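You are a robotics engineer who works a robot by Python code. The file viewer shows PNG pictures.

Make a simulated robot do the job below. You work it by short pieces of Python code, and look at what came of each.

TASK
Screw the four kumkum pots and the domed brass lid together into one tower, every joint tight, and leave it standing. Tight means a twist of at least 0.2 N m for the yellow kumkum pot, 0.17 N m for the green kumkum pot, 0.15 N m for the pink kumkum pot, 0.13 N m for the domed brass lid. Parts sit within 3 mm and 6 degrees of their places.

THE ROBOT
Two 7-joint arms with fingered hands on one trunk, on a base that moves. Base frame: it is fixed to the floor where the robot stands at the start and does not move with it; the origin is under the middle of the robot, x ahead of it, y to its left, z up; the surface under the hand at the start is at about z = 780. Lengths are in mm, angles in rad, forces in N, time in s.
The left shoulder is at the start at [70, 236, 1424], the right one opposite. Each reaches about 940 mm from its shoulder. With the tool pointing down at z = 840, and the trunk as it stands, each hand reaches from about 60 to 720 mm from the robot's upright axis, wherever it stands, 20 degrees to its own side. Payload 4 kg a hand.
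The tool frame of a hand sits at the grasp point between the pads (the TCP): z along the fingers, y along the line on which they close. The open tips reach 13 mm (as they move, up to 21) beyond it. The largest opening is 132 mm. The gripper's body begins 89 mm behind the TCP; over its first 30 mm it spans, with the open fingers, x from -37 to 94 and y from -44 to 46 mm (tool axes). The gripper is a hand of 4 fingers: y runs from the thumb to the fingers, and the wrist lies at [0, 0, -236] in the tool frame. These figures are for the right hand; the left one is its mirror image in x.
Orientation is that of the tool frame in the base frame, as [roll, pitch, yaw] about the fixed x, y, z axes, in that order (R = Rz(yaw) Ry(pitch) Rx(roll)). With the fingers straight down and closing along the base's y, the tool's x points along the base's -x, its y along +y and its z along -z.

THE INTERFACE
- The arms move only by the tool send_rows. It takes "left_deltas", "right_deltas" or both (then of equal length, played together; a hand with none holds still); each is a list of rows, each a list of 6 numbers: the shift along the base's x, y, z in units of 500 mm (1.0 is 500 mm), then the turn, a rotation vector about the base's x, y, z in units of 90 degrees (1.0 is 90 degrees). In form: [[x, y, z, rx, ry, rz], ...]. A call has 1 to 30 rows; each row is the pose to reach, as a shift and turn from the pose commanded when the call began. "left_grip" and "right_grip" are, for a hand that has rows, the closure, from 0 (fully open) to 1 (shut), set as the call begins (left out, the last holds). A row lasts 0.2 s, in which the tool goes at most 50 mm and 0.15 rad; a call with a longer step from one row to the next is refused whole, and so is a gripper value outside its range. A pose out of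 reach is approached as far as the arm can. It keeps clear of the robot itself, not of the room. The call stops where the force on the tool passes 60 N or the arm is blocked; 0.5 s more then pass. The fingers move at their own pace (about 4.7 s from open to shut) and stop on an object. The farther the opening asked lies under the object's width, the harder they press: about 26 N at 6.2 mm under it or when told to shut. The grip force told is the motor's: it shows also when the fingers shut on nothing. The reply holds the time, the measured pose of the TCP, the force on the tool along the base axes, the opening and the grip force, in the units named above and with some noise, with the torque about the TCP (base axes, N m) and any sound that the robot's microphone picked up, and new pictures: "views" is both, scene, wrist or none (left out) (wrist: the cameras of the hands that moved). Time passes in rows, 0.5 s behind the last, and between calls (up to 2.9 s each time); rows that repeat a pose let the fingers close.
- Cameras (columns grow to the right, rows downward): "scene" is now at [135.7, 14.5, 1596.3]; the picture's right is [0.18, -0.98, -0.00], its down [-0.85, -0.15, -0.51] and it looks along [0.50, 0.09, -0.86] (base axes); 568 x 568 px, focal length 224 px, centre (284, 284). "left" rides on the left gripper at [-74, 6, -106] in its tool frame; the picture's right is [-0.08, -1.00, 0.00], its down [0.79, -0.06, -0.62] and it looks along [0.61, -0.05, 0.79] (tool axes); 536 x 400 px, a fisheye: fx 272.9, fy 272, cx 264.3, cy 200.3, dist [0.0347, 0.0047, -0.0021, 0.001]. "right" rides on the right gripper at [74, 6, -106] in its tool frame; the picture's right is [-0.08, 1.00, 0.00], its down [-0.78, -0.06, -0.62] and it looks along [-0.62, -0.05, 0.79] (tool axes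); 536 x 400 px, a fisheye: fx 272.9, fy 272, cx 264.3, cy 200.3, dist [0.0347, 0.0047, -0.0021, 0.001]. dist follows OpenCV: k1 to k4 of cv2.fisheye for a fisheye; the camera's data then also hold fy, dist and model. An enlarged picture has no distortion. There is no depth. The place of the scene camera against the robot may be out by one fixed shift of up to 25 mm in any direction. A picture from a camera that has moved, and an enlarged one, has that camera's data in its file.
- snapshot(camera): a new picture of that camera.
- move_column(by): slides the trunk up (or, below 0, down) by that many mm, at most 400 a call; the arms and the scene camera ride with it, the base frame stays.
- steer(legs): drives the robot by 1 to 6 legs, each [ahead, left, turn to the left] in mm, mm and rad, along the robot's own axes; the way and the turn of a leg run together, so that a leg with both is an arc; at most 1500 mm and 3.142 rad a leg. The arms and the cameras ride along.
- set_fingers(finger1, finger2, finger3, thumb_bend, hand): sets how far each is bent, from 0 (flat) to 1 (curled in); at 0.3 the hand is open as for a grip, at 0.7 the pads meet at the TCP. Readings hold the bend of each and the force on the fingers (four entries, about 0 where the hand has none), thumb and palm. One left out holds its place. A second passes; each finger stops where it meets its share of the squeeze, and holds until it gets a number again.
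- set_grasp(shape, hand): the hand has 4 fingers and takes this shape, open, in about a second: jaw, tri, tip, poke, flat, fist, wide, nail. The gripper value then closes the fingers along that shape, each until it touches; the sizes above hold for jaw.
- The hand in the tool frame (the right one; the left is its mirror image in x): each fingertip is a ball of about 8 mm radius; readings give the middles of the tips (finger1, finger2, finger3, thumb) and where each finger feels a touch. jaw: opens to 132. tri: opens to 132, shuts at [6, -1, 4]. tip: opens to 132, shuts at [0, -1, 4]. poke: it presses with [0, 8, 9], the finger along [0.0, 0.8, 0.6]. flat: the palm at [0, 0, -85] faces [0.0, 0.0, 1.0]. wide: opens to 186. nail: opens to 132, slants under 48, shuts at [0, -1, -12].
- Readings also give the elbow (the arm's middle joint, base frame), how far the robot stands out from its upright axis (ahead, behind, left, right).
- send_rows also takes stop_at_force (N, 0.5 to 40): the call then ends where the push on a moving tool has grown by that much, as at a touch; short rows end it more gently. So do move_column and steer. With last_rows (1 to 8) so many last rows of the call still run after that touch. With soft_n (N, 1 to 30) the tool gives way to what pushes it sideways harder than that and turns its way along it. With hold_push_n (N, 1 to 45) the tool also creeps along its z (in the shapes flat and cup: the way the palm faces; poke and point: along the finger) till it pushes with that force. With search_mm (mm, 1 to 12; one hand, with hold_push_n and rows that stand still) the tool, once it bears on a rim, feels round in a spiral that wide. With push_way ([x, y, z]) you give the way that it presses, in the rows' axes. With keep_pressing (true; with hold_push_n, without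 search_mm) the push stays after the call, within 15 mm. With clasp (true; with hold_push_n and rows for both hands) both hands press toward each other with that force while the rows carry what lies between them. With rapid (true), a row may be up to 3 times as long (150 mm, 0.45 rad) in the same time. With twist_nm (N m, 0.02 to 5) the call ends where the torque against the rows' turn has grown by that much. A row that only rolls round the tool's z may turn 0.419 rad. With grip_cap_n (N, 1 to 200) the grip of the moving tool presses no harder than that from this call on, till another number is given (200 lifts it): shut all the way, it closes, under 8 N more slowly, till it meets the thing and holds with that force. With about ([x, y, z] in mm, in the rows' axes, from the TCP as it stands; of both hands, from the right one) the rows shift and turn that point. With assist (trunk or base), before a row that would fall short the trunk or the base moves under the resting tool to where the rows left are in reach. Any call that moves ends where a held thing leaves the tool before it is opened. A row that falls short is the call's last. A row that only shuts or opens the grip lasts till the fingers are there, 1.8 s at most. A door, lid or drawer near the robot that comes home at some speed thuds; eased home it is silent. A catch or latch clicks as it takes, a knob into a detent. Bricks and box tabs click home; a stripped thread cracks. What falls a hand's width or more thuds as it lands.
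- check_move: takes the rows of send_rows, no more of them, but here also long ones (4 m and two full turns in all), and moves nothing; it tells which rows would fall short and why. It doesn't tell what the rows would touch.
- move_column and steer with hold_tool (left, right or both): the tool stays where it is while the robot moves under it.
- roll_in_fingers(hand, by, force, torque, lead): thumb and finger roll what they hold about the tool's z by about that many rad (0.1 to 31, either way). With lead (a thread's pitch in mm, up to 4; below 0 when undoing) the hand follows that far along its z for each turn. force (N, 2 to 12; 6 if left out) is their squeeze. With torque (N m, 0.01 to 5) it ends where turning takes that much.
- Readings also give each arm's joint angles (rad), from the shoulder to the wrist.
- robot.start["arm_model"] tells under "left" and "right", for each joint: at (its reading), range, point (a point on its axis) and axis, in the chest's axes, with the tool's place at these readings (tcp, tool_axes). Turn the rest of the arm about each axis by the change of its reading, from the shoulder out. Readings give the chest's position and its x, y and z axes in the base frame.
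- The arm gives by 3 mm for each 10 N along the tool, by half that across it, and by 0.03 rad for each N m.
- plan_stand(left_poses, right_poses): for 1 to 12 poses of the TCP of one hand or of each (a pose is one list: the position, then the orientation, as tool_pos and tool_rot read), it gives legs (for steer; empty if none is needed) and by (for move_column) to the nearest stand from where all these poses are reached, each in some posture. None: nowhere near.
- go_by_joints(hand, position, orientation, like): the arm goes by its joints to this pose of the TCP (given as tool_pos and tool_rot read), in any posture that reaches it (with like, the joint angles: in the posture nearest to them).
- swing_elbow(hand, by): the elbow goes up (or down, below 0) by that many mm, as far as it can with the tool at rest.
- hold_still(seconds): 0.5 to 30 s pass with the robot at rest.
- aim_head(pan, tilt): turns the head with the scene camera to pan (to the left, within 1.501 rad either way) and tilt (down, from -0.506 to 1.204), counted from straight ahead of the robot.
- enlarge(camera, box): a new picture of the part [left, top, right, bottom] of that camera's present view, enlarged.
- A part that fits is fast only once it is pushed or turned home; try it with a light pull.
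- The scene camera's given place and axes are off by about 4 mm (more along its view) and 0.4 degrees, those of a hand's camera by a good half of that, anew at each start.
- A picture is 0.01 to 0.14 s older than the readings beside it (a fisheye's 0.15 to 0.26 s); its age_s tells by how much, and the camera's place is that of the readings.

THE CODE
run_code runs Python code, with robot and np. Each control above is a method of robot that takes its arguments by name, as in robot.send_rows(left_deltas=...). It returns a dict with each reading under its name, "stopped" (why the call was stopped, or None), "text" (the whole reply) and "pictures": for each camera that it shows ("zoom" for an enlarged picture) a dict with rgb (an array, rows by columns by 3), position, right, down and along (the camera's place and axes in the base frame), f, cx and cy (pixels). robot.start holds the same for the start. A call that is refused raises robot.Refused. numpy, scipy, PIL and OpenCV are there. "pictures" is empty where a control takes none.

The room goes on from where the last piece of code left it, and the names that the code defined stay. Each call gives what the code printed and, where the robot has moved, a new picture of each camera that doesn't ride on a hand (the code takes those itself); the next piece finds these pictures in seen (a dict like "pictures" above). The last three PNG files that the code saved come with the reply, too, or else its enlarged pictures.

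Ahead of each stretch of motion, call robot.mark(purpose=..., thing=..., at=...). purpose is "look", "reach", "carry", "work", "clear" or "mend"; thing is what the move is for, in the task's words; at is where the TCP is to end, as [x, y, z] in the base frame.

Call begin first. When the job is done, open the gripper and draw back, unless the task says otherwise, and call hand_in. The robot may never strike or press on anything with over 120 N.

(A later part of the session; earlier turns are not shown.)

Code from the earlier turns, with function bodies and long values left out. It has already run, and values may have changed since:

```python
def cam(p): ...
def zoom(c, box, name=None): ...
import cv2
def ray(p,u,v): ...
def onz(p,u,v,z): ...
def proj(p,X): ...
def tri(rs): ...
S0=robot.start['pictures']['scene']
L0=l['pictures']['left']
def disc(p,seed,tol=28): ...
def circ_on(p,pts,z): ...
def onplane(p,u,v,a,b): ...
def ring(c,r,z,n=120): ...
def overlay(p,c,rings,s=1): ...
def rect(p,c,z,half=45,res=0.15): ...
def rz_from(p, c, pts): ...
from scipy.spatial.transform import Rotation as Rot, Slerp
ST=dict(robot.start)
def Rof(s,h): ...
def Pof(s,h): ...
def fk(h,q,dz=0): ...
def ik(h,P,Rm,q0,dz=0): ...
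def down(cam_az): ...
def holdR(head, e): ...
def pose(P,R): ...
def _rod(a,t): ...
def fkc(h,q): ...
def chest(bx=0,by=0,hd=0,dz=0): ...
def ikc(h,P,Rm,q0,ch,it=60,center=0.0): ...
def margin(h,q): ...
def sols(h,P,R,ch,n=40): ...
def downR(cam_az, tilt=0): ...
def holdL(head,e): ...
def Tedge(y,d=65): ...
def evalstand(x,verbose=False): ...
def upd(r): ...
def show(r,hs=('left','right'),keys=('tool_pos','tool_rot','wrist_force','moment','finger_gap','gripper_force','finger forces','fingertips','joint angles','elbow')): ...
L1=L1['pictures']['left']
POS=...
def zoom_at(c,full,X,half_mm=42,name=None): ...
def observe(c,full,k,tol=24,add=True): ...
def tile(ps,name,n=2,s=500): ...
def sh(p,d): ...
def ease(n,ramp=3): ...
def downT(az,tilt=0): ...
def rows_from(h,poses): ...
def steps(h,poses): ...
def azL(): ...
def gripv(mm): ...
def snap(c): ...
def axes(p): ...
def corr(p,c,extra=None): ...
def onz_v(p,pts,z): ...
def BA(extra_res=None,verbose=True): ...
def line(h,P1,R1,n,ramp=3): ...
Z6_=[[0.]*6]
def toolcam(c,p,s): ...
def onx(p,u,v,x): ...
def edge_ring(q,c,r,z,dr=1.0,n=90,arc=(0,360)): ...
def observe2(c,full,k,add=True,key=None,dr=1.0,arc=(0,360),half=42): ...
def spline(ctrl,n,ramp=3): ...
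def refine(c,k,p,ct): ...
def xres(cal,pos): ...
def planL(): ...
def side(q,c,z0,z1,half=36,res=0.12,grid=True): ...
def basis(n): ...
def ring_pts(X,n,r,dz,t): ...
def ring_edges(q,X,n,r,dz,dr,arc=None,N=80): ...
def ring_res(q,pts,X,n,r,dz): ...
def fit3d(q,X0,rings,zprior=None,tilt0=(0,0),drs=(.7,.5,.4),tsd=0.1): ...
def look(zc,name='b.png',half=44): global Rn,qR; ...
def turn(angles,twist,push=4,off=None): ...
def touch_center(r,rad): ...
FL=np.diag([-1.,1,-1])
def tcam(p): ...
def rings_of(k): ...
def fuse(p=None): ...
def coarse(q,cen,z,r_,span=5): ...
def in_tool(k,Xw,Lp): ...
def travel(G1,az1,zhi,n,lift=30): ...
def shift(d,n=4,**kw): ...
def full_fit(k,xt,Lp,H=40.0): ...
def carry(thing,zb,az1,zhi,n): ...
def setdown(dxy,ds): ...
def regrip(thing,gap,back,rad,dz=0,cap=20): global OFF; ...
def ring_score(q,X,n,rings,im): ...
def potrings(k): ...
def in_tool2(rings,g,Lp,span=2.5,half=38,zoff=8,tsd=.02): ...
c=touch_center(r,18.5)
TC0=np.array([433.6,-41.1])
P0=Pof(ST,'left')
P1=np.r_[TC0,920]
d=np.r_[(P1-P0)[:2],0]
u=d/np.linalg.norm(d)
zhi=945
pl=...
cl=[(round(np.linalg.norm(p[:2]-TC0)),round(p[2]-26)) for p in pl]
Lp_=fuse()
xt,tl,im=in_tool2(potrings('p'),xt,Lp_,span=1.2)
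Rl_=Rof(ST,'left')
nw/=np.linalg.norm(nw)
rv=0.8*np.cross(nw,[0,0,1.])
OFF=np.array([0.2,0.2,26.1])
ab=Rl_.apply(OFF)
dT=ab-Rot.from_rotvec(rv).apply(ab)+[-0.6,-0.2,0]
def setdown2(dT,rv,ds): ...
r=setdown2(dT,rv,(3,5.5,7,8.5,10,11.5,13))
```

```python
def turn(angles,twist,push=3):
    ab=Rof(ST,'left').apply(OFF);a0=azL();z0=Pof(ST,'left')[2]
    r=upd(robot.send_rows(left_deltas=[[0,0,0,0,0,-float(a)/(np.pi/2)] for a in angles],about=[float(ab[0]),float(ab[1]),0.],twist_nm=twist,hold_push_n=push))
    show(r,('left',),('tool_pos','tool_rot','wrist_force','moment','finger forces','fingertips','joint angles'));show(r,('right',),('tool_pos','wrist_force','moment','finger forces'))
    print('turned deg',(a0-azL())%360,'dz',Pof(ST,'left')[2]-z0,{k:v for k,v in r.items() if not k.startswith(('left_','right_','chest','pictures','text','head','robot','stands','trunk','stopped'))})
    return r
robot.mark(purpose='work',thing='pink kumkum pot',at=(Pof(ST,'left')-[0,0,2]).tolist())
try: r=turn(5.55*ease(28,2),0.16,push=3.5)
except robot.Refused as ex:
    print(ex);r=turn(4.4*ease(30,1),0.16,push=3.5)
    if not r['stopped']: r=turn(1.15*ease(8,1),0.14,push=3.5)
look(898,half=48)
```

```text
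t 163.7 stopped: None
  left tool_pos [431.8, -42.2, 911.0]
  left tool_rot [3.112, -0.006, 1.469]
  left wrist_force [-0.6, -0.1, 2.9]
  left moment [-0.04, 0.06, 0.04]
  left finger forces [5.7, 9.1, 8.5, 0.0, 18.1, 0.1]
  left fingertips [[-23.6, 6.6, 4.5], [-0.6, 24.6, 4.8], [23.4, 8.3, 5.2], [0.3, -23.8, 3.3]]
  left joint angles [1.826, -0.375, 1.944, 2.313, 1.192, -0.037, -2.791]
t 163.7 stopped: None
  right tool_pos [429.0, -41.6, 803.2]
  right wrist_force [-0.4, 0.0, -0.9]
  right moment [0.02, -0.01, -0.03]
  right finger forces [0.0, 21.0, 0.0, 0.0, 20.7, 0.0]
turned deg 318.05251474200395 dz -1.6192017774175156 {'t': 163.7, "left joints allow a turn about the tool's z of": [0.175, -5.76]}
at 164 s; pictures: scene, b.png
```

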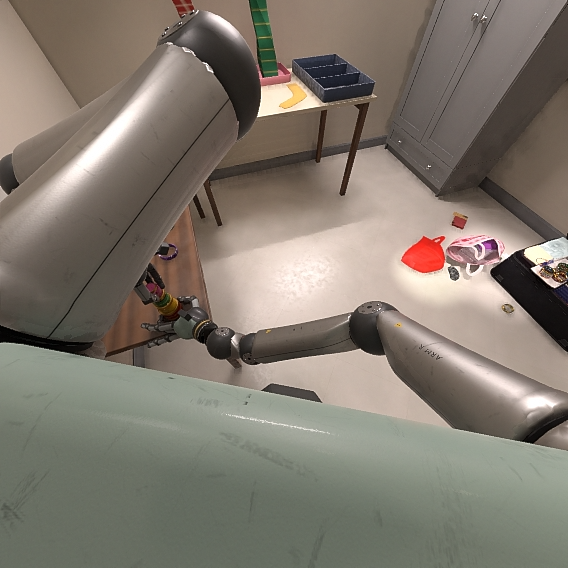

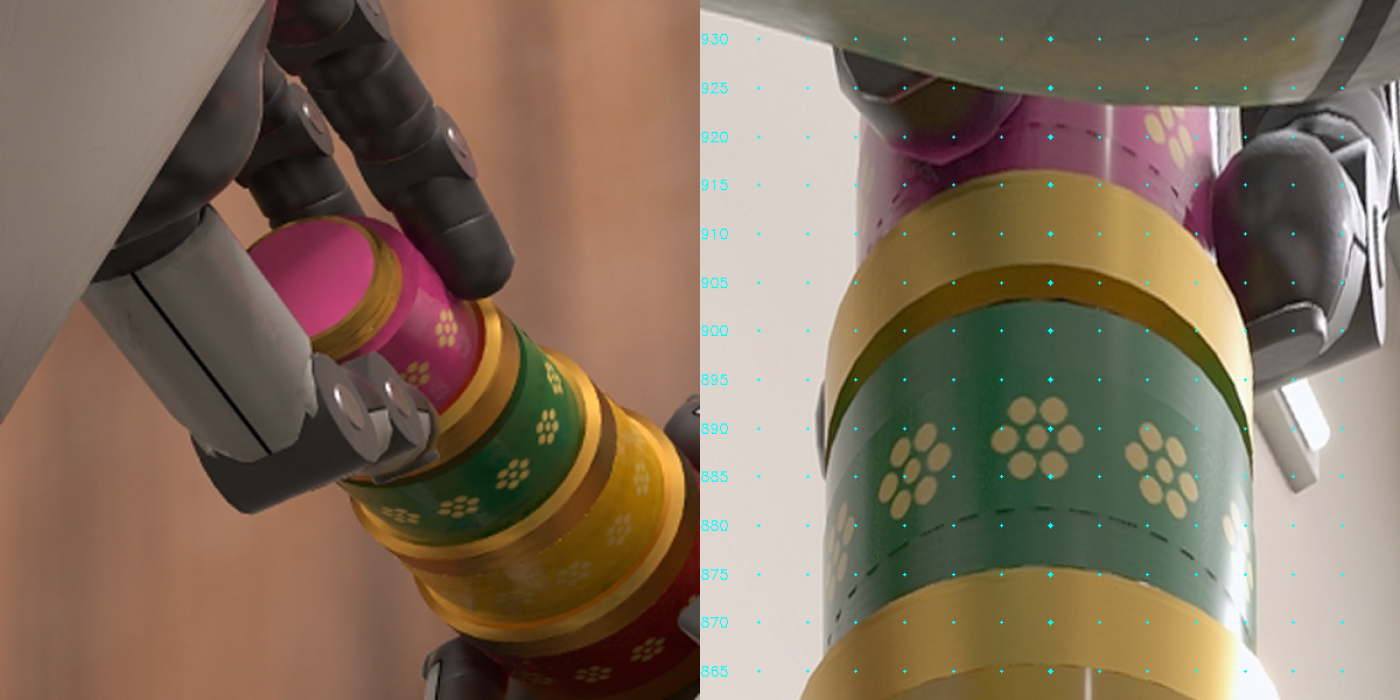

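```python
def regrip(thing,gap,back,rad,cen,dz=0,cap=20):
    global OFF
    fuse();R0_=Rof(ST,'left');a0=azL();R1=downT(a0+np.degrees(back))
    d=R0_.apply([cen[0],cen[1],4.6])-R1.apply([0,-0.8,4.6]);d[2]=dz;P1=Pof(ST,'left')+d
    n=int(np.ceil((back-.13)/0.41))+1;ang=np.r_[0.13,0.13+(back-.13)*ease(n,2)]
    rows=rows_from('left',[(P1,downT(a0+np.degrees(a))) for a in ang])
    robot.mark(purpose='work',thing=thing,at=P1.tolist())
    r=upd(robot.send_rows(left_deltas=Z6_,left_grip=gripv(gap)));show(r,('left',),('fingertips','finger forces'))
    r=upd(robot.send_rows(left_deltas=rows));show(r,('left',),('tool_pos','tool_rot','finger forces','joint angles'))
    if r['stopped'] or np.linalg.norm(Pof(ST,'left')[:2]-TC0)>5: print('NOT CLOSED');return None
    r=upd(robot.send_rows(left_deltas=Z6_,left_grip=1.0,grip_cap_n=cap));show(r,('left',),('wrist_force','moment','fingertips','finger forces'))
    c=touch_center(r,rad);OFF=np.r_[c,4.6];fuse();print('axis',Pof(ST,'left')+Rof(ST,'left').apply(OFF));return r
Lp_=snap('left');xt,tl,im=in_tool2(potrings('p'),xt,Lp_,span=1.2);cen=xt[:2]-18.5*np.array([-tl[0],tl[1]]);print(cen,touch_center(ST,18.5))
r=regrip('pink kumkum pot',47,5.55,18.5,cen)
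if r:
    Lp_=snap('left');xt,tl,im=in_tool2(potrings('p'),[*OFF[:2],xt[2]],Lp_,span=2);cen=xt[:2]-18.5*np.array([-tl[0],tl[1]]);print(cen)
    if np.linalg.norm(cen-OFF[:2])<1.5:
        OFF[:2]=(OFF[:2]+cen)/2
        robot.mark(purpose='work',thing='pink kumkum pot',at=(Pof(ST,'left')-[0,0,2]).tolist())
        r=turn(5.55*ease(24,2),0.16)
look(898,half=48)
```

```text
(np.float32(25.49103), np.float64(-0.3999999999999999), np.float64(-0.3999999999999999), 0)
X [-0.68  1.26 14.28] tilt deg [-0.83  1.72] res [array([-0.05, -0.01,  0.12]), array([-0.07, -0.03,  0.02]), array([-0.04,  0.  ,  0.05]), array([-0.12,  0.01,  0.1 ]), array([-0.2 , -0.04,  0.07])]
touch [[-17.4, 3.9, 5.8], [-0.1, 18.8, 3.8], [17.3, 5.9, 5.2], [-0.1, -18.1, 2.0]] centre [0.23 0.22] res [-0.49  0.08 -0.51 -0.18  0.  ]
[0.41 0.7 ] [0.23 0.22]
reading [431.8 -42.2 911. ] from cam [431.42 -41.83 910.77] rot [3.1109, -0.0051, 1.4689]
t 165.4 stopped: None
  left fingertips [[-23.4, 31.9, 4.5], [0.0, 34.2, 5.4], [23.1, 31.8, 4.3], [0.6, -33.9, 4.2]]
  left finger forces [0.1, 0.1, 0.0, 0.0, 0.0, 0.0]
t 169.0 stopped: None
  left tool_pos [434.1, -42.5, 908.6]
  left tool_rot [3.14, 0.0, 0.738]
  left finger forces [0.0, 0.0, 0.0, 0.0, 0.1, 0.0]
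  left joint angles [2.142, -0.173, 2.285, 2.306, 0.773, 0.068, 2.7]
t 171.5 stopped: None
  left wrist_force [0.6, 0.8, -0.1]
  left moment [-0.03, -0.12, -0.01]
  left fingertips [[-23.8, 5.3, 3.6], [0.6, 24.1, 4.4], [23.5, 8.6, 5.2], [-0.3, -25.2, 3.4]]
  left finger forces [5.5, 6.2, 8.7, 0.1, 16.8, 0.1]
touch [[-16.5, 3.5, 4.6], [-0.2, 17.5, 5.1], [17.4, 8.3, 11.2], [1.4, -18.7, 2.9]] centre [ 1.4  -0.62] res [-0.13 -0.31 -0.18 -0.42  0.03]
reading [433.9 -42.3 908.7] from cam [433.82 -41.4  909.43] rot [3.1357, -0.0037, 0.7347]
axis [434.49 -40.31 904.59]
(np.float32(29.077896), np.float64(-0.40000000000000036), np.float64(-4.440892098500626e-16), -1.5)
X [-0.69 -0.55 15.91] tilt deg [-0.85  0.24] res [array([-0.07, -0.02,  0.14]), array([-0.07, -0.04,  0.03]), array([-0.04, -0.01,  0.02]), array([-0.01,  0.05,  0.13]), array([-0.13, -0.01,  0.08])]
[ 0.41 -0.63]
t 176.7 stopped: None
  left tool_pos [433.6, -42.2, 908.2]
  left tool_rot [3.138, -0.003, 1.463]
  left wrist_force [-1.2, 0.6, 2.9]
  left moment [-0.04, -0.09, 0.0]
  left finger forces [7.0, 8.8, 9.6, 0.0, 17.9, 0.0]
  left fingertips [[-22.9, 4.0, 4.1], [0.6, 24.1, 4.4], [23.1, 6.7, 5.0], [-0.3, -25.2, 3.4]]
  left joint angles [1.759, -0.375, 1.885, 2.276, 1.269, -0.026, -2.775]
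t 176.7 stopped: None
  right tool_pos [429.2, -41.7, 803.2]
  right wrist_force [1.1, -0.3, -0.2]
  right moment [0.04, 0.0, -0.03]
  right finger forces [0.0, 20.6, 0.1, 0.1, 21.1, 0.1]
turned deg 318.27681871558076 dz -0.9835234608489145 {'t': 176.7, "left joints allow a turn about the tool's z of": [0.175, -5.76]}
at 177 s; pictures: scene, b.png
```

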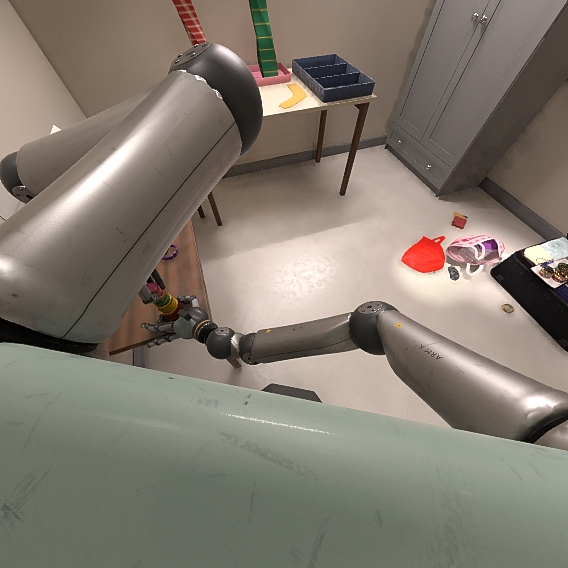

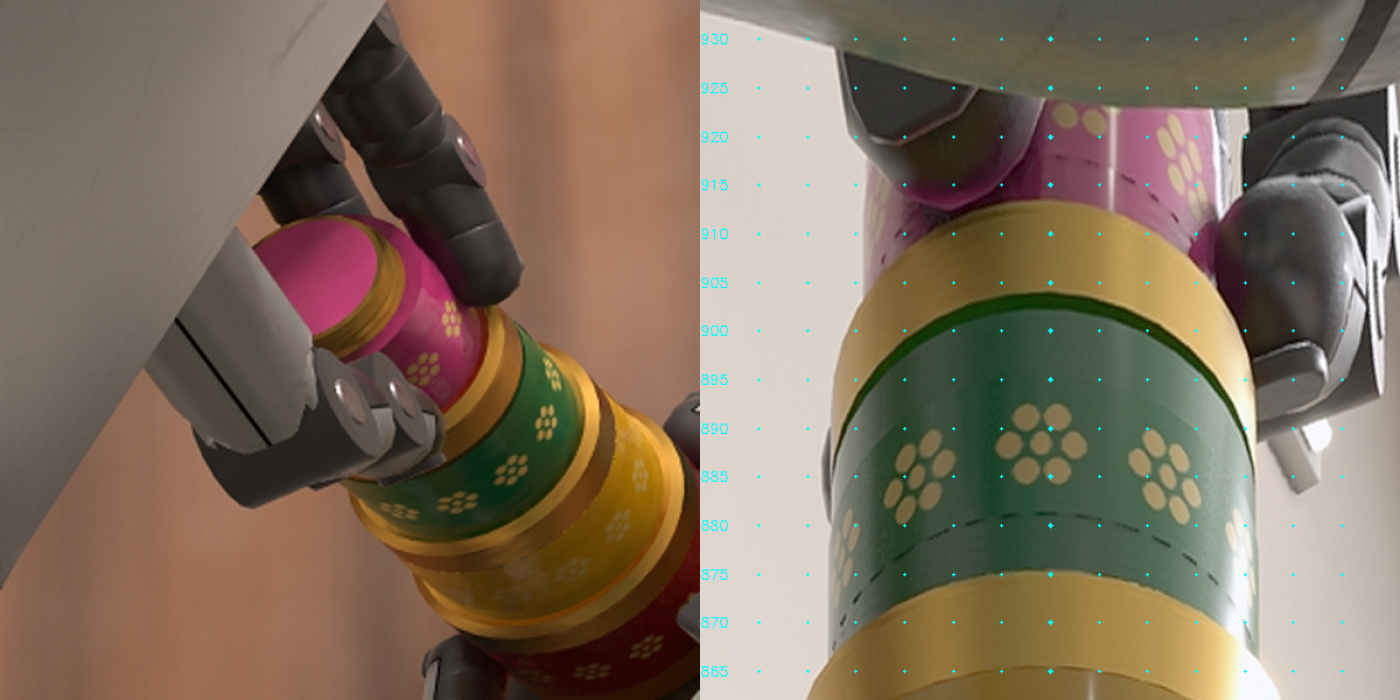

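```python
r=regrip('pink kumkum pot',47,5.3,18.5,OFF[:2]*[.7,1],dz=2)
if r:
    robot.mark(purpose='work',thing='pink kumkum pot',at=(Pof(ST,'left')-[0,0,1.4]).tolist())
    v=np.r_[.12,[.24]*13,.21,.18,.15,.13,.11,.1,.09,.08,.08,.07,.07,.06,.04];print(v.sum(),len(v))
    r=turn(np.cumsum(v),0.26)
look(898,half=48)
```

```text
reading [433.6 -42.2 908.2] from cam [433.78 -41.32 906.93] rot [3.1377, -0.0015, 1.4638]
t 178.4 stopped: None
  left fingertips [[-23.3, 31.8, 5.1], [0.0, 32.6, 6.0], [23.1, 32.1, 4.9], [-0.6, -35.4, 3.5]]
  left finger forces [0.0, 0.1, 0.1, 0.1, 0.0, 0.1]
t 181.8 stopped: None
  left tool_pos [432.9, -41.4, 907.8]
  left tool_rot [-3.14, 0.001, 0.489]
  left finger forces [0.1, 0.1, 0.0, 0.1, 0.0, 0.1]
  left joint angles [2.126, -0.18, 2.271, 2.299, 0.794, 0.07, 2.456]
t 184.7 stopped: None
  left wrist_force [0.5, 1.0, 0.2]
  left moment [-0.05, -0.01, 0.04]
  left fingertips [[-23.2, 8.8, 5.9], [0.1, 23.2, 5.0], [22.6, 2.3, 3.4], [0.1, -26.6, 3.3]]
  left finger forces [7.7, 6.5, 6.1, 0.1, 17.0, 0.0]
touch [[-18.1, 4.4, 4.6], [-0.4, 18.0, 5.0], [17.0, 2.1, 3.4], [0.1, -18.4, 3.5]] centre [-0.8  -0.32] res [-0.57 -0.18 -0.53 -0.4  -0.02]
reading [432.9 -41.6 907.4] from cam [434.02 -42.76 908.45] rot [3.1397, 0.0034, 0.4848]
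axis [432.77 -42.48 903.5 ]
4.609999999999999 27
t 191.1 stopped: None
  left tool_pos [433.2, -41.8, 906.7]
  left tool_rot [3.141, -0.001, 2.169]
  left wrist_force [0.6, 0.5, 2.7]
  left moment [0.02, -0.02, 0.26]
  left finger forces [9.1, 9.0, 11.3, 0.1, 15.5, 0.1]
  left fingertips [[-22.6, 6.5, 4.6], [-0.6, 23.7, 5.9], [22.6, 2.3, 3.4], [0.3, -25.4, 2.6]]
  left joint angles [1.806, -0.358, 1.937, 2.279, 1.213, -0.014, -2.08]
t 191.1 stopped: None
  right tool_pos [429.0, -41.9, 803.2]
  right wrist_force [-0.5, -0.9, 0.2]
  right moment [0.01, 0.03, -0.2]
  right finger forces [0.0, 20.7, 0.0, 0.0, 21.7, 0.0]
turned deg 263.5045687452457 dz -1.4016402847898917 {'t': 191.1, "left joints allow a turn about the tool's z of": [0.873, -5.061]}
at 191 s; pictures: scene, b.png
```

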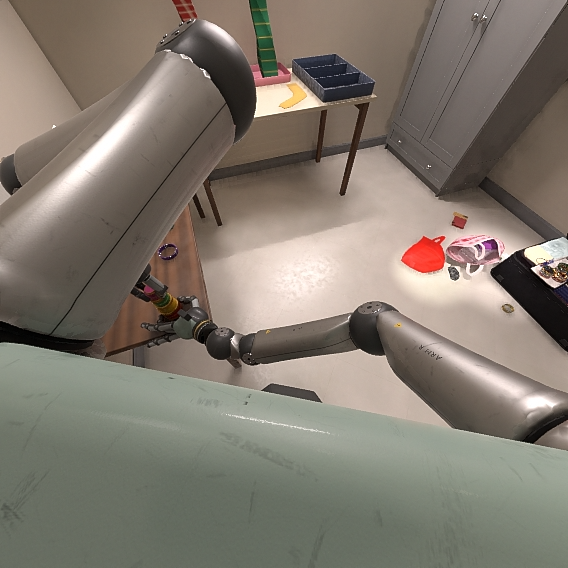

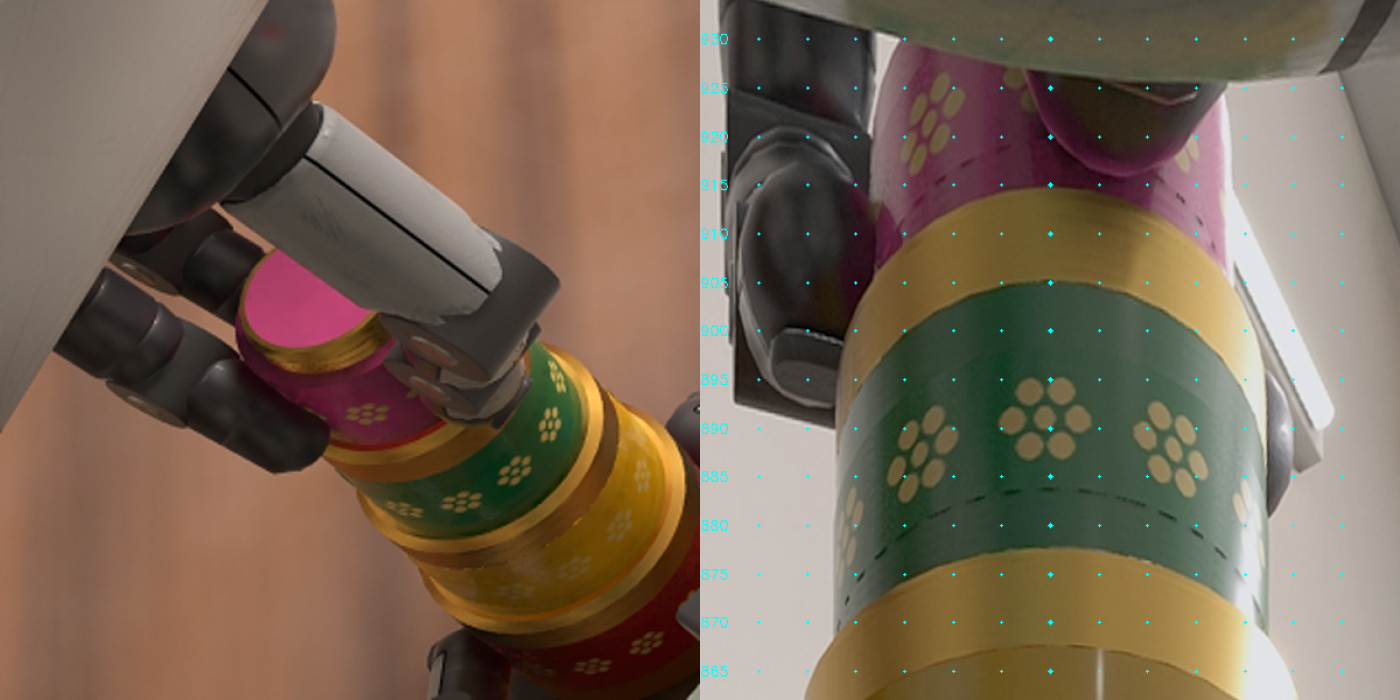

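```python
robot.mark(purpose='clear',thing='pink kumkum pot',at=(Pof(ST,'left')+[0,0,45]).tolist())
r=upd(robot.send_rows(left_deltas=Z6_,left_grip=gripv(50)));show(r,('left',),keys=('fingertips','finger forces'))
Lp_=fuse();xt,tl,im0=in_tool2(potrings('p'),[-.8,-.5,-15],Lp_,span=2.4);TOP=Pof(ST,'left')+Rof(ST,'left').apply(xt);print('tower top',TOP)
uw=np.array([0.251,0.968,0])
for p,c,uvs in ((S0,'scene',[(232,348),(222,362)]),(L0,'left',[(222,60),(205,85)]),(L1,'left',[(255,270),(268,300)])):
    for uv in uvs: X=onz(corr(p,c),*uv,0);print(c,uv,X.round(),((X-POS['l'])@uw).round())
print('room corner',[ (X:=onplane(corr(S0,'scene'),*uv,POS['l']+uw*d_,POS['l']+uw*d_+[968,-251,0])).round() for uv in [(345,70)] for d_ in (70,100)])
a=cv2.resize(L0['rgb'][20:160,140:280],None,fx=4,fy=4,interpolation=cv2.INTER_CUBIC);b=cv2.resize(S0['rgb'][270:410,150:290],None,fx=4,fy=4,interpolation=cv2.INTER_CUBIC)
for im,p,c,o in ((a,L0,'left',(140,20)),(b,S0,'scene',(150,270))):
    for d_,col in ((50,(255,0,0)),(80,(0,255,255))):
        P=POS['l']*[1,1,0]+uw*d_+np.outer(np.arange(-500,200,25),[.968,-.251,0])
        for q in (proj(corr(p,c),P)-o+.5)*4: cv2.circle(im,tuple(q.astype(int).tolist()),2,col,-1)
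tile([a,b,im0],'a.png',3,560)
```

```text
t 192.8 stopped: None
  left fingertips [[-22.0, 35.9, 5.3], [0.7, 37.3, 4.9], [22.8, 36.4, 4.5], [-0.6, -38.3, 2.6]]
  left finger forces [0.0, 0.0, 0.0, 0.0, 0.0, 0.0]
reading [433.4 -41.  905.6] from cam [433.21 -40.9  905.16] rot [-3.1395, -0.0026, 2.165]
(np.float32(30.712097), np.float64(-2.4), np.float64(0.39999999999999947), -1.5)
X [-0.31 -0.11 17.16] tilt deg [-0.75 -0.2 ] res [array([-0.04, -0.01,  0.17]), array([-0.07, -0.04,  0.05]), array([-0.04, -0.01,  0.05]), array([-0.01,  0.02,  0.08]), array([-0.04, -0.04,  0.02])]
tower top [433.05 -40.75 922.47]
scene (232, 348) [483. 458.   0.] 73.0
scene (222, 362) [379. 498.   0.] 85.0
left (222, 60) [328. 492.   0.] 66.0
left (205, 85) [210. 568.   0.] 110.0
left (255, 270) [-700.  875.    0.] 179.0
left (268, 300) [-1099.  1078.     0.] 276.0
room corner [array([2388.,  -39.,  963.]), array([2520.,  -42.,  927.])]
at 193 s; pictures: scene, a.png
```

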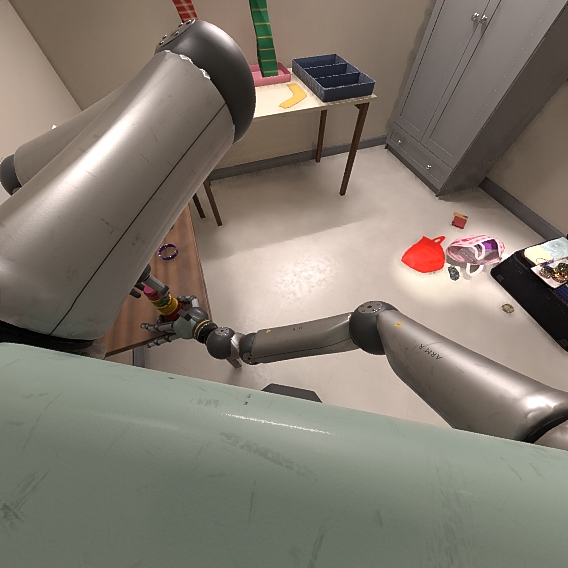

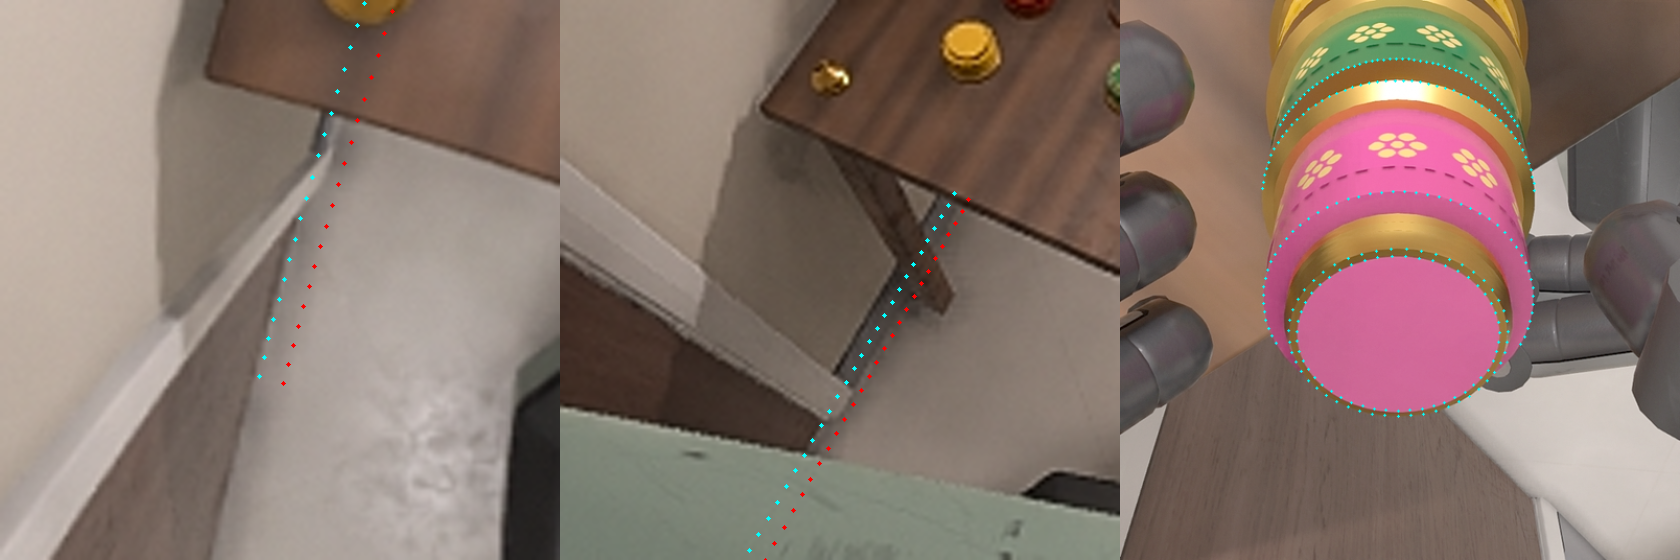

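```python
RG=downT(196);GG=np.r_[POS['l'][:2],794.5]-RG.apply([0,-0.8,0])
P0=Pof(ST,'left');a0=azL();G1=GG+[0,0,26];d=np.r_[(G1-P0)[:2],0];u=d/np.linalg.norm(d);n=30
pl=spline([P0,P0+[0,0,32],np.r_[(P0+5*u)[:2],958],np.r_[(P0+.3*d)[:2],952],np.r_[(P0+.7*d)[:2],900],np.r_[(G1-8*u)[:2],865],G1+[0,0,20],G1],n,4)
poses=[(p,downT(a0+(196-a0)*s)) for p,s in zip(pl,ease(n,1))];print(a0,steps('left',poses))
# reach of the hand toward the wall
body=np.array([[x,y,z] for x in(-40,40) for y in(-46,46) for z in(-85,)]+[[50,0,-100],[-94,-8,-100],[-94,20,-100],[10,-68,-50],[-10,-68,-50],[33,66,-50],[-33,66,-50]],float)
print([(round(np.linalg.norm(p[:2]-TC0)),round(p[2]),round(((p+R.apply(body)-POS['l'])@uw).max())) for p,R in poses])
rows=rows_from('left',poses);c=robot.check_move(left_deltas=rows);print(c['text'])
if c['text'].startswith('every row') and max(((p+R.apply(body)-POS['l'])@uw).max() for p,R in poses)<67:
    robot.mark(purpose='reach',thing='domed brass lid',at=GG.tolist())
    r=upd(robot.send_rows(left_deltas=rows,left_grip=gripv(48)));show(r,('left',));print(G1)
    Lp_=fuse();g=Rof(ST,'left').inv().apply(np.r_[POS['l'][:2],780]-Pof(ST,'left'));print(g)
    LIDR=[(18.3,0,(-55,55)),(18.3,8,(-110,110)),(16.5,10,(-90,90))]
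    xt,tl,im=in_tool2(LIDR,g,Lp_,span=3,half=30,zoff=-14,tsd=.002);print(xt)
    tile([im,Lp_],'a.png',2,650)
```

```text
-55.99330114005065 (np.float64(18.488516570167302), 0.14662186900987087)
[(0, 910, -350), (0, 919, -349), (2, 933, -348), (12, 948, -341), (30, 953, -327), (48, 954, -305), (67, 953, -284), (85, 952, -264), (103, 950, -246), (122, 947, -223), (140, 943, -198), (158, 939, -174), (176, 935, -153), (194, 930, -133), (212, 925, -116), (229, 920, -99), (247, 915, -82), (265, 910, -67), (282, 904, -54), (300, 899, -43), (318, 894, -33), (336, 888, -25), (353, 882, -5), (371, 876, 15), (388, 869, 33), (404, 860, 49), (417, 847, 62), (421, 834, 67), (422, 825, 66), (422, 820, 63)]
every row is in reach
left fingertips at the last pose, as now bent (base frame): [[519.0, 331.0, 816.0], [542.0, 334.0, 816.0], [563.0, 343.0, 816.0], [521.0, 405.0, 818.0]]
t 199.4 stopped: None
  left tool_pos [530.3, 369.9, 819.4]
  left tool_rot [-3.135, 0.006, 0.277]
  left wrist_force [0.8, -0.6, -0.3]
  left moment [0.02, -0.02, 0.02]
  left finger_gap 48.8
  left gripper_force 0.0
  left finger forces [0.0, 0.0, 0.0, 0.0, 0.0, 0.0]
  left fingertips [[-23.3, 32.2, 5.2], [-0.5, 32.6, 5.3], [22.8, 31.4, 4.7], [0.4, -33.9, 3.1]]
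  left joint angles [2.299, 1.072, 1.993, 1.445, 0.503, 0.436, 1.501]
  left elbow [418.4, 183.2, 1339.9]
[531.95 369.69 820.5 ]
reading [530.3 369.9 819.4] from cam [530.37 370.12 819.2 ] rot [-3.1368, 0.0058, 0.2778]
[ 1.68  0.2  39.26]
(np.float32(24.871288), np.float64(2.5999999999999988), np.float64(-0.20000000000000062), 1.5)
X [  0.41   0.12 -40.06] tilt deg [-0.4  -0.06] res [array([-0.01, -0.01,  0.02]), array([0.02, 0.05, 0.11]), array([-0.16, -0.1 , -0.04])]
[-0.41  0.12 40.06]
at 199 s; pictures: scene, a.png
```

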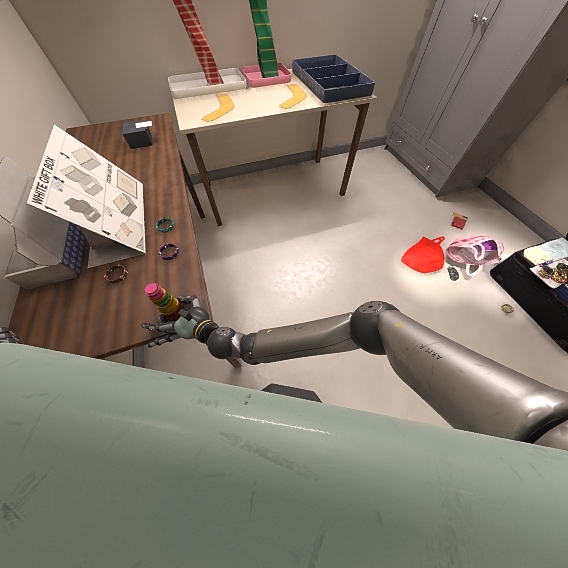

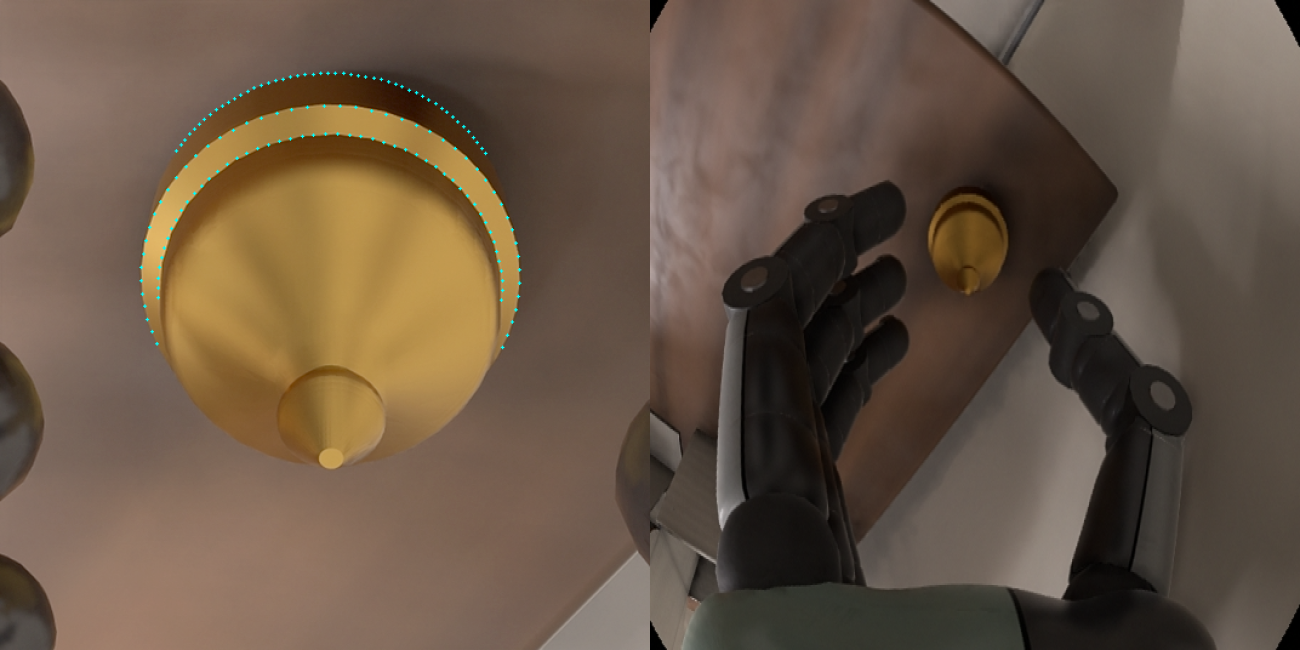

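```python
d=Rof(ST,'left').apply(xt-[0.1,-0.6,14.0])
r=shift(d,6,stop_at_force=2.5);show(r,('left',),('tool_pos','wrist_force','finger forces'))
r=upd(robot.send_rows(left_deltas=Z6_,left_grip=1.0,grip_cap_n=14));show(r,('left',))
c=touch_center(r,18.3)
Lp_=fuse();LIDR2=[(18.3,0,(-55,55)),(18.3,8,(-110,110)),(16.4,10,(-90,90)),(0.95,37.5,None)]
xt,tl,im=in_tool2(LIDR,[c[0],c[1],14],Lp_,span=3,half=32,zoff=-14,tsd=.03);print(xt)
tile([im,Lp_],'a.png',2,650)
```

```text
t 201.0 stopped: None
  left tool_pos [530.7, 368.9, 796.1]
  left wrist_force [-0.4, -0.9, 0.2]
  left finger forces [0.0, 0.1, 0.0, 0.0, 0.0, 0.1]
t 204.1 stopped: None
  left tool_pos [530.8, 370.5, 795.4]
  left tool_rot [-3.135, 0.006, 0.277]
  left wrist_force [-0.6, -0.3, 2.8]
  left moment [0.03, 0.02, 0.05]
  left finger_gap 21.5
  left gripper_force 5.0
  left finger forces [1.9, 0.7, 1.7, 0.0, 4.0, 0.0]
  left fingertips [[-22.8, 4.4, 4.9], [0.3, 23.2, 5.0], [22.7, 7.9, 5.4], [-0.4, -25.9, 2.4]]
  left joint angles [2.25, 1.122, 2.077, 1.407, 0.454, 0.424, 1.48]
  left elbow [421.8, 195.1, 1323.9]
touch [[-18.2, 2.5, 8.3], [-1.2, 16.8, 8.4], [17.9, 4.7, 8.1], [1.4, -19.3, 8.9]] centre [ 0.14 -1.15] res [ 0.4 -0.3  0.4 -0.1  0. ]
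reading [530.8 370.5 795.4] from cam [530.76 371.6  794.61] rot [-3.1339, 0.0039, 0.2766]
(np.float32(16.553822), np.float64(-2.6), np.float64(-1.4000000000000004), 1.5)
X [ -4.04  -2.18 -16.92] tilt deg [-1.63 -1.6 ] res [array([-0.14,  0.03,  0.2 ]), array([-0.19, -0.02,  0.23]), array([-0.11,  0.  ,  0.23])]
[ 4.04 -2.18 16.92]
at 204 s; pictures: scene, a.png
```

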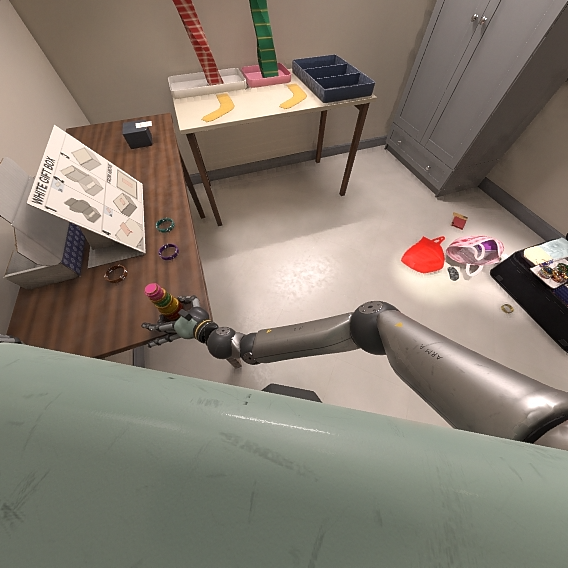

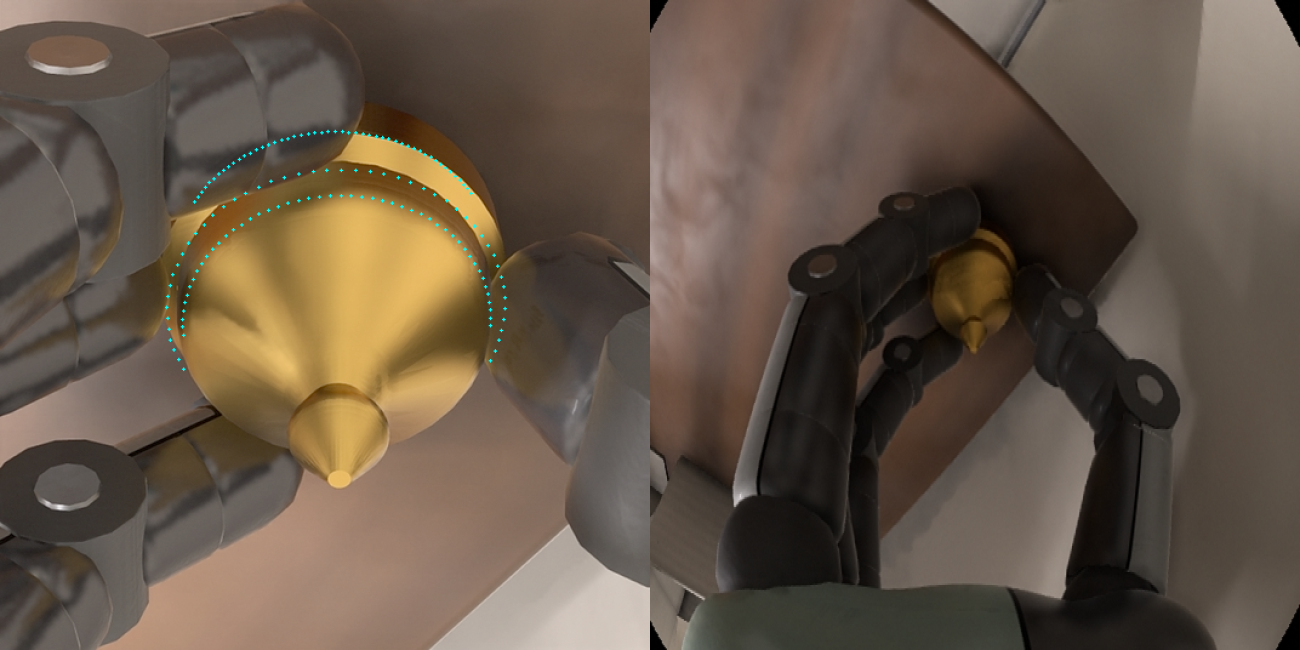

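```python
xt,tl,im0=in_tool2([(18.3,0,(-55,-8)),(18.3,8,(-70,-5)),(16.4,10,(-70,0))],[0.1,-1.2,16.2],Lp_,span=1.2,half=32,zoff=-14,tsd=.003);print(xt)
robot.mark(purpose='mend',thing='domed brass lid',at=(Pof(ST,'left')-[0,0,3]).tolist())
r=upd(robot.send_rows(left_deltas=Z6_,left_grip=gripv(42)));show(r,('left',),('tool_pos','wrist_force','finger forces','fingertips'))
Lp_=snap('left');xt,tl,im=in_tool2(LIDR,[0.1,-1.2,15.5],Lp_,span=1.6,half=32,zoff=-14,tsd=.003);print(xt)
d=Rof(ST,'left').apply([xt[0]-0.1,xt[1]+0.9,0])
r=upd(robot.send_rows(left_deltas=[[d[0]/500,d[1]/500,-z_/500,0,0,0] for z_ in (1.2,2.2,3.0,3.6)],stop_at_force=2.0));show(r,('left',),('tool_pos','wrist_force','finger forces','fingertips'))
Lp_=snap('left');xt,tl,im2=in_tool2(LIDR,[0.1,-0.9,12.8],Lp_,span=1.6,half=32,zoff=-14,tsd=.003);print(xt)
tile([im0,im,im2],'a.png',3,520)
```

```text
(np.float32(27.770578), np.float64(2.220446049250313e-16), np.float64(-0.7999999999999999), 1.5)
X [  1.07  -1.47 -12.9 ] tilt deg [ 0.84 -0.14] res [array([-0.03, -0.01,  0.02]), array([-0.01,  0.02,  0.05]), array([-0.04, -0.02,  0.01])]
[-1.07 -1.47 12.9 ]
t 205.8 stopped: None
  left tool_pos [530.9, 369.3, 795.7]
  left wrist_force [-0.2, -0.5, 0.1]
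  left finger forces [0.1, 0.0, 0.1, 0.0, 0.0, 0.0]
  left fingertips [[-22.5, 28.4, 4.1], [0.3, 31.4, 4.4], [23.0, 29.3, 5.4], [-0.7, -33.7, 4.1]]
(np.float32(21.526592), np.float64(-0.40000000000000036), np.float64(-1.2000000000000002), 0)
X [  0.07  -2.15 -14.4 ] tilt deg [-0.31 -0.31] res [array([-0.01, -0.01,  0.02]), array([-0.01,  0.05,  0.11]), array([-0.14, -0.1 , -0.04])]
[-0.07 -2.15 14.4 ]
t 206.8 stopped: stopped in row 2 (left hand): the force on the tool changed by as much as was asked; the commanded pose now lies on the row's line, as far along as the tool got
  left tool_pos [530.8, 369.2, 795.5]
  left wrist_force [-0.7, 0.1, 1.0]
  left finger forces [0.4, 0.0, 0.7, 0.1, 0.0, 0.0]
  left fingertips [[-22.8, 29.3, 4.9], [-0.2, 29.0, 5.2], [23.0, 29.3, 5.4], [0.2, -30.7, 4.2]]
(np.float32(21.5899), np.float64(0.7999999999999994), np.float64(-1.2000000000000002), 1.5)
X [ -0.14  -2.28 -14.2 ] tilt deg [-0.33 -0.29] res [array([-0.01, -0.01,  0.02]), array([0.02, 0.05, 0.12]), array([-0.14, -0.09, -0.04])]
[ 0.14 -2.28 14.2 ]
at 207 s; pictures: scene, a.png
```

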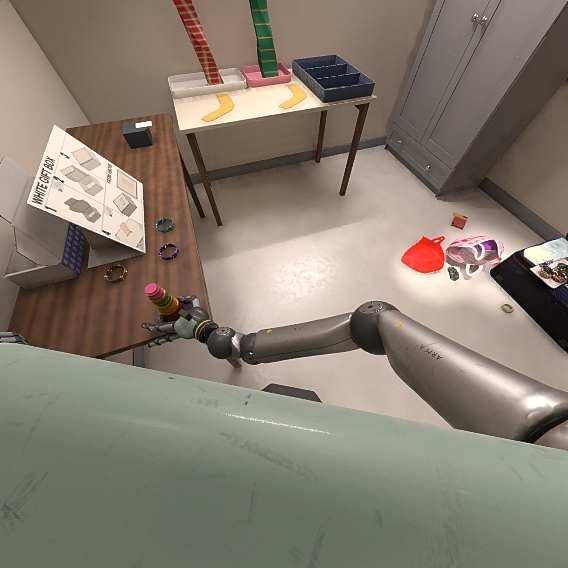

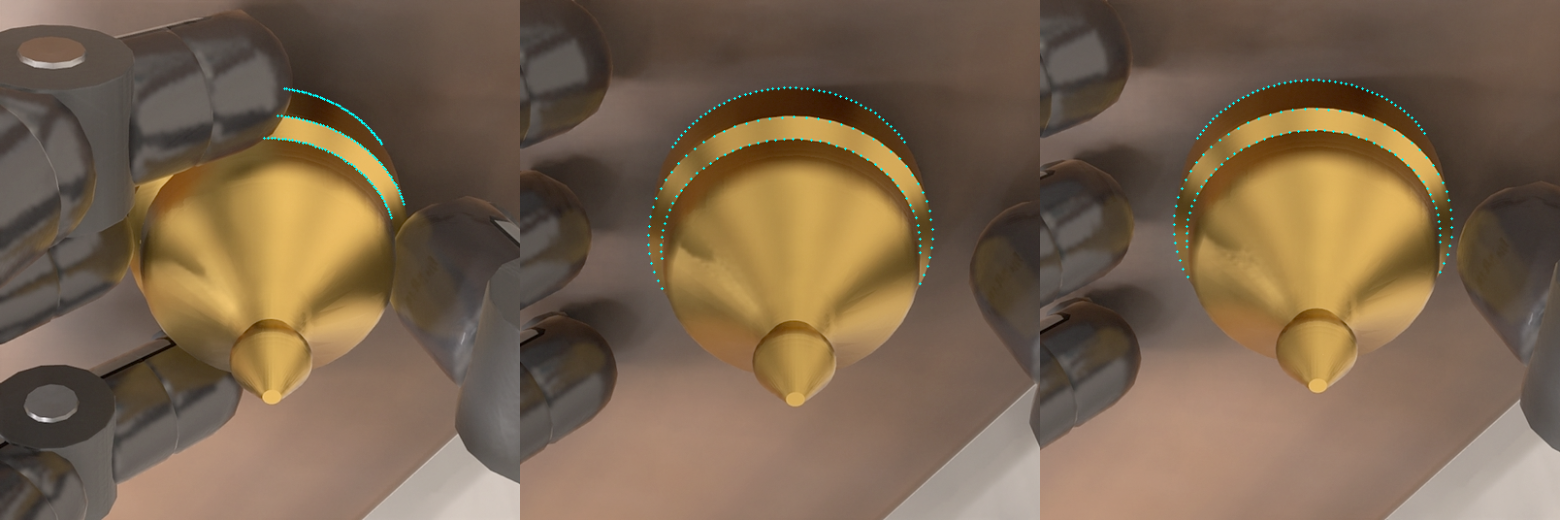

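```python
Rl_=Rof(ST,'left');rv=Rl_.apply([-0.038,0,0]);d=Rl_.apply([0.3,-1.3,0]);d[2]=3.3
robot.mark(purpose='reach',thing='domed brass lid',at=(Pof(ST,'left')+d).tolist())
r=upd(robot.send_rows(left_deltas=[[*map(float,d/500),*map(float,rv/(np.pi/2))]]));show(r,('left',),('tool_pos','tool_rot','wrist_force'))
Lp_=snap('left');xt,tl,im0=in_tool2(LIDR,[0,-1.6,17.2],Lp_,span=1.6,half=32,zoff=-14,tsd=.03);print(xt)
qa=tcam(zoom_at('left',tcam(Lp_),np.array([0,-1,-3.]),32))
r=upd(robot.send_rows(left_deltas=Z6_,left_grip=1.0,grip_cap_n=12));show(r,('left',));print(r['left_touch'])
Lp_=fuse();qb=tcam(zoom_at('left',tcam(Lp_),np.array([0,-1,-3.]),32))
tile([im0,qa,qb],'a.png',3,536)
```

```text
t 207.4 stopped: None
  left tool_pos [532.2, 371.6, 797.8]
  left tool_rot [3.107, 0.003, 0.278]
  left wrist_force [0.3, 0.7, 0.2]
(np.float32(21.335974), np.float64(0.39999999999999947), np.float64(1.1999999999999993), 1.5)
X [  0.25  -0.73 -17.18] tilt deg [-0.49  1.54] res [array([-0.02, -0.01,  0.02]), array([0.02, 0.08, 0.12]), array([-0.16, -0.1 , -0.04])]
[-0.25 -0.73 17.18]
t 209.7 stopped: None
  left tool_pos [532.0, 371.9, 797.7]
  left tool_rot [3.107, 0.003, 0.278]
  left wrist_force [-0.2, 0.9, 1.2]
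  left moment [0.02, 0.0, -0.02]
  left finger_gap 18.5
  left gripper_force 6.2
  left finger forces [0.1, 2.5, 1.1, 0.0, 3.6, 0.0]
  left fingertips [[-22.4, 4.9, 3.5], [-0.3, 23.9, 5.7], [22.7, 6.0, 3.5], [0.0, -21.9, 3.1]]
  left joint angles [2.283, 1.147, 2.037, 1.386, 0.508, 0.442, 1.482]
  left elbow [415.4, 201.2, 1321.9]
[None, [-0.4, 18.5, 7.3], [17.4, 5.5, 9.1], [0.9, -14.7, 6.8]]
reading [532.  371.9 797.7] from cam [528.94 372.08 797.04] rot [3.1074, 0.0029, 0.2756]
at 210 s; pictures: scene, a.png
```

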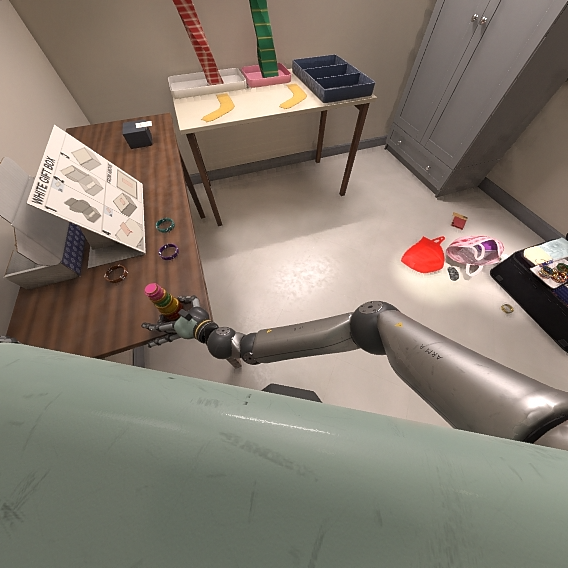

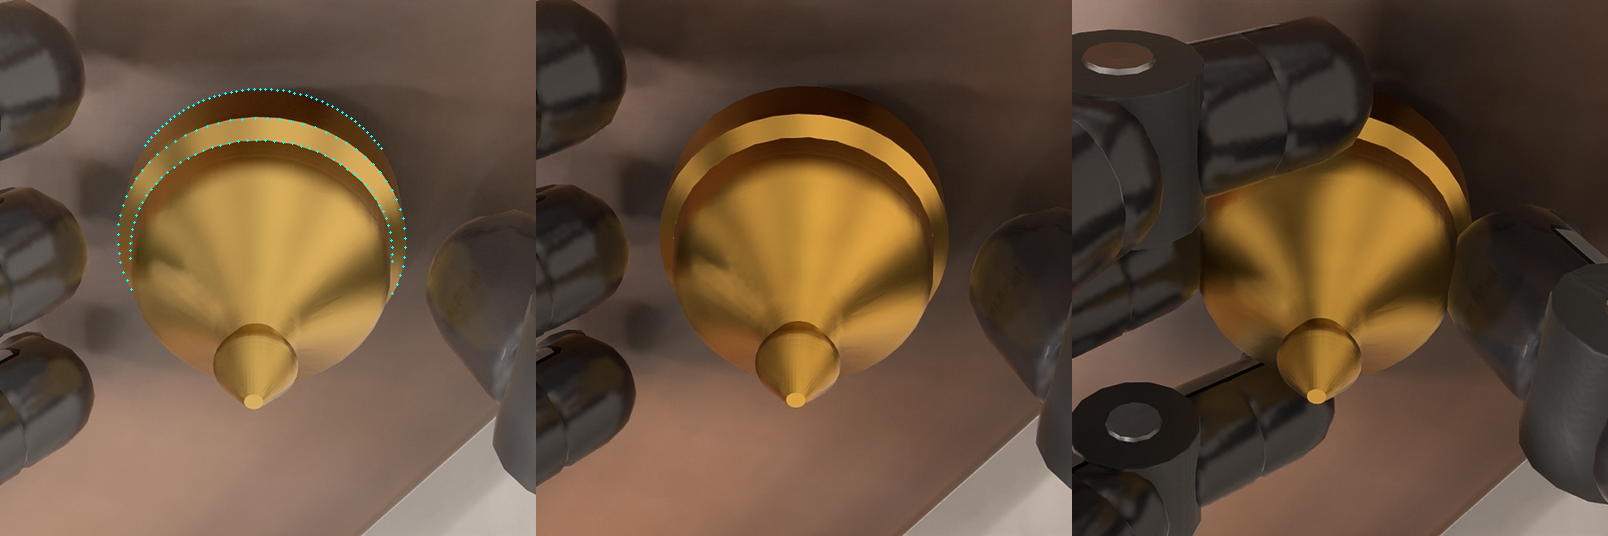

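```python
robot.mark(purpose='carry',thing='domed brass lid',at=[433,-41,939])
r=shift([0,0,5],3);show(r,('left',));print(r['left_touch'])
Lp_=fuse();qc=tcam(zoom_at('left',tcam(Lp_),np.array([0,-1,-3.]),32))
Rn=snap('right');qr=corr(zoom_at('right',corr(Rn,'right'),np.r_[POS['l'][:2],810],45),'right')
tile([qb,qc,side(qr,POS['l'],775,847)[0]],'a.png',3,536)
```

```text
t 210.6 stopped: None
  left tool_pos [531.1, 372.5, 802.2]
  left tool_rot [3.107, 0.003, 0.278]
  left wrist_force [0.7, 0.5, 0.7]
  left moment [0.02, 0.03, -0.01]
  left finger_gap 17.0
  left gripper_force 7.8
  left finger forces [0.5, 4.6, 1.1, 0.0, 5.1, 0.0]
  left fingertips [[-22.8, 3.9, 2.9], [0.9, 24.2, 6.5], [23.4, 4.0, 4.0], [0.2, -21.3, 3.5]]
  left joint angles [2.292, 1.138, 2.019, 1.391, 0.518, 0.445, 1.485]
  left elbow [413.5, 200.7, 1324.6]
[[-15.5, 0.8, 5.9], [-1.3, 19.2, 6.9], [16.3, 3.5, 7.2], [0.5, -14.3, 5.4]]
reading [531.1 372.5 802.2] from cam [531.28 372.45 800.73] rot [3.1056, 0.003, 0.2755]
at 211 s; pictures: scene, a.png
```

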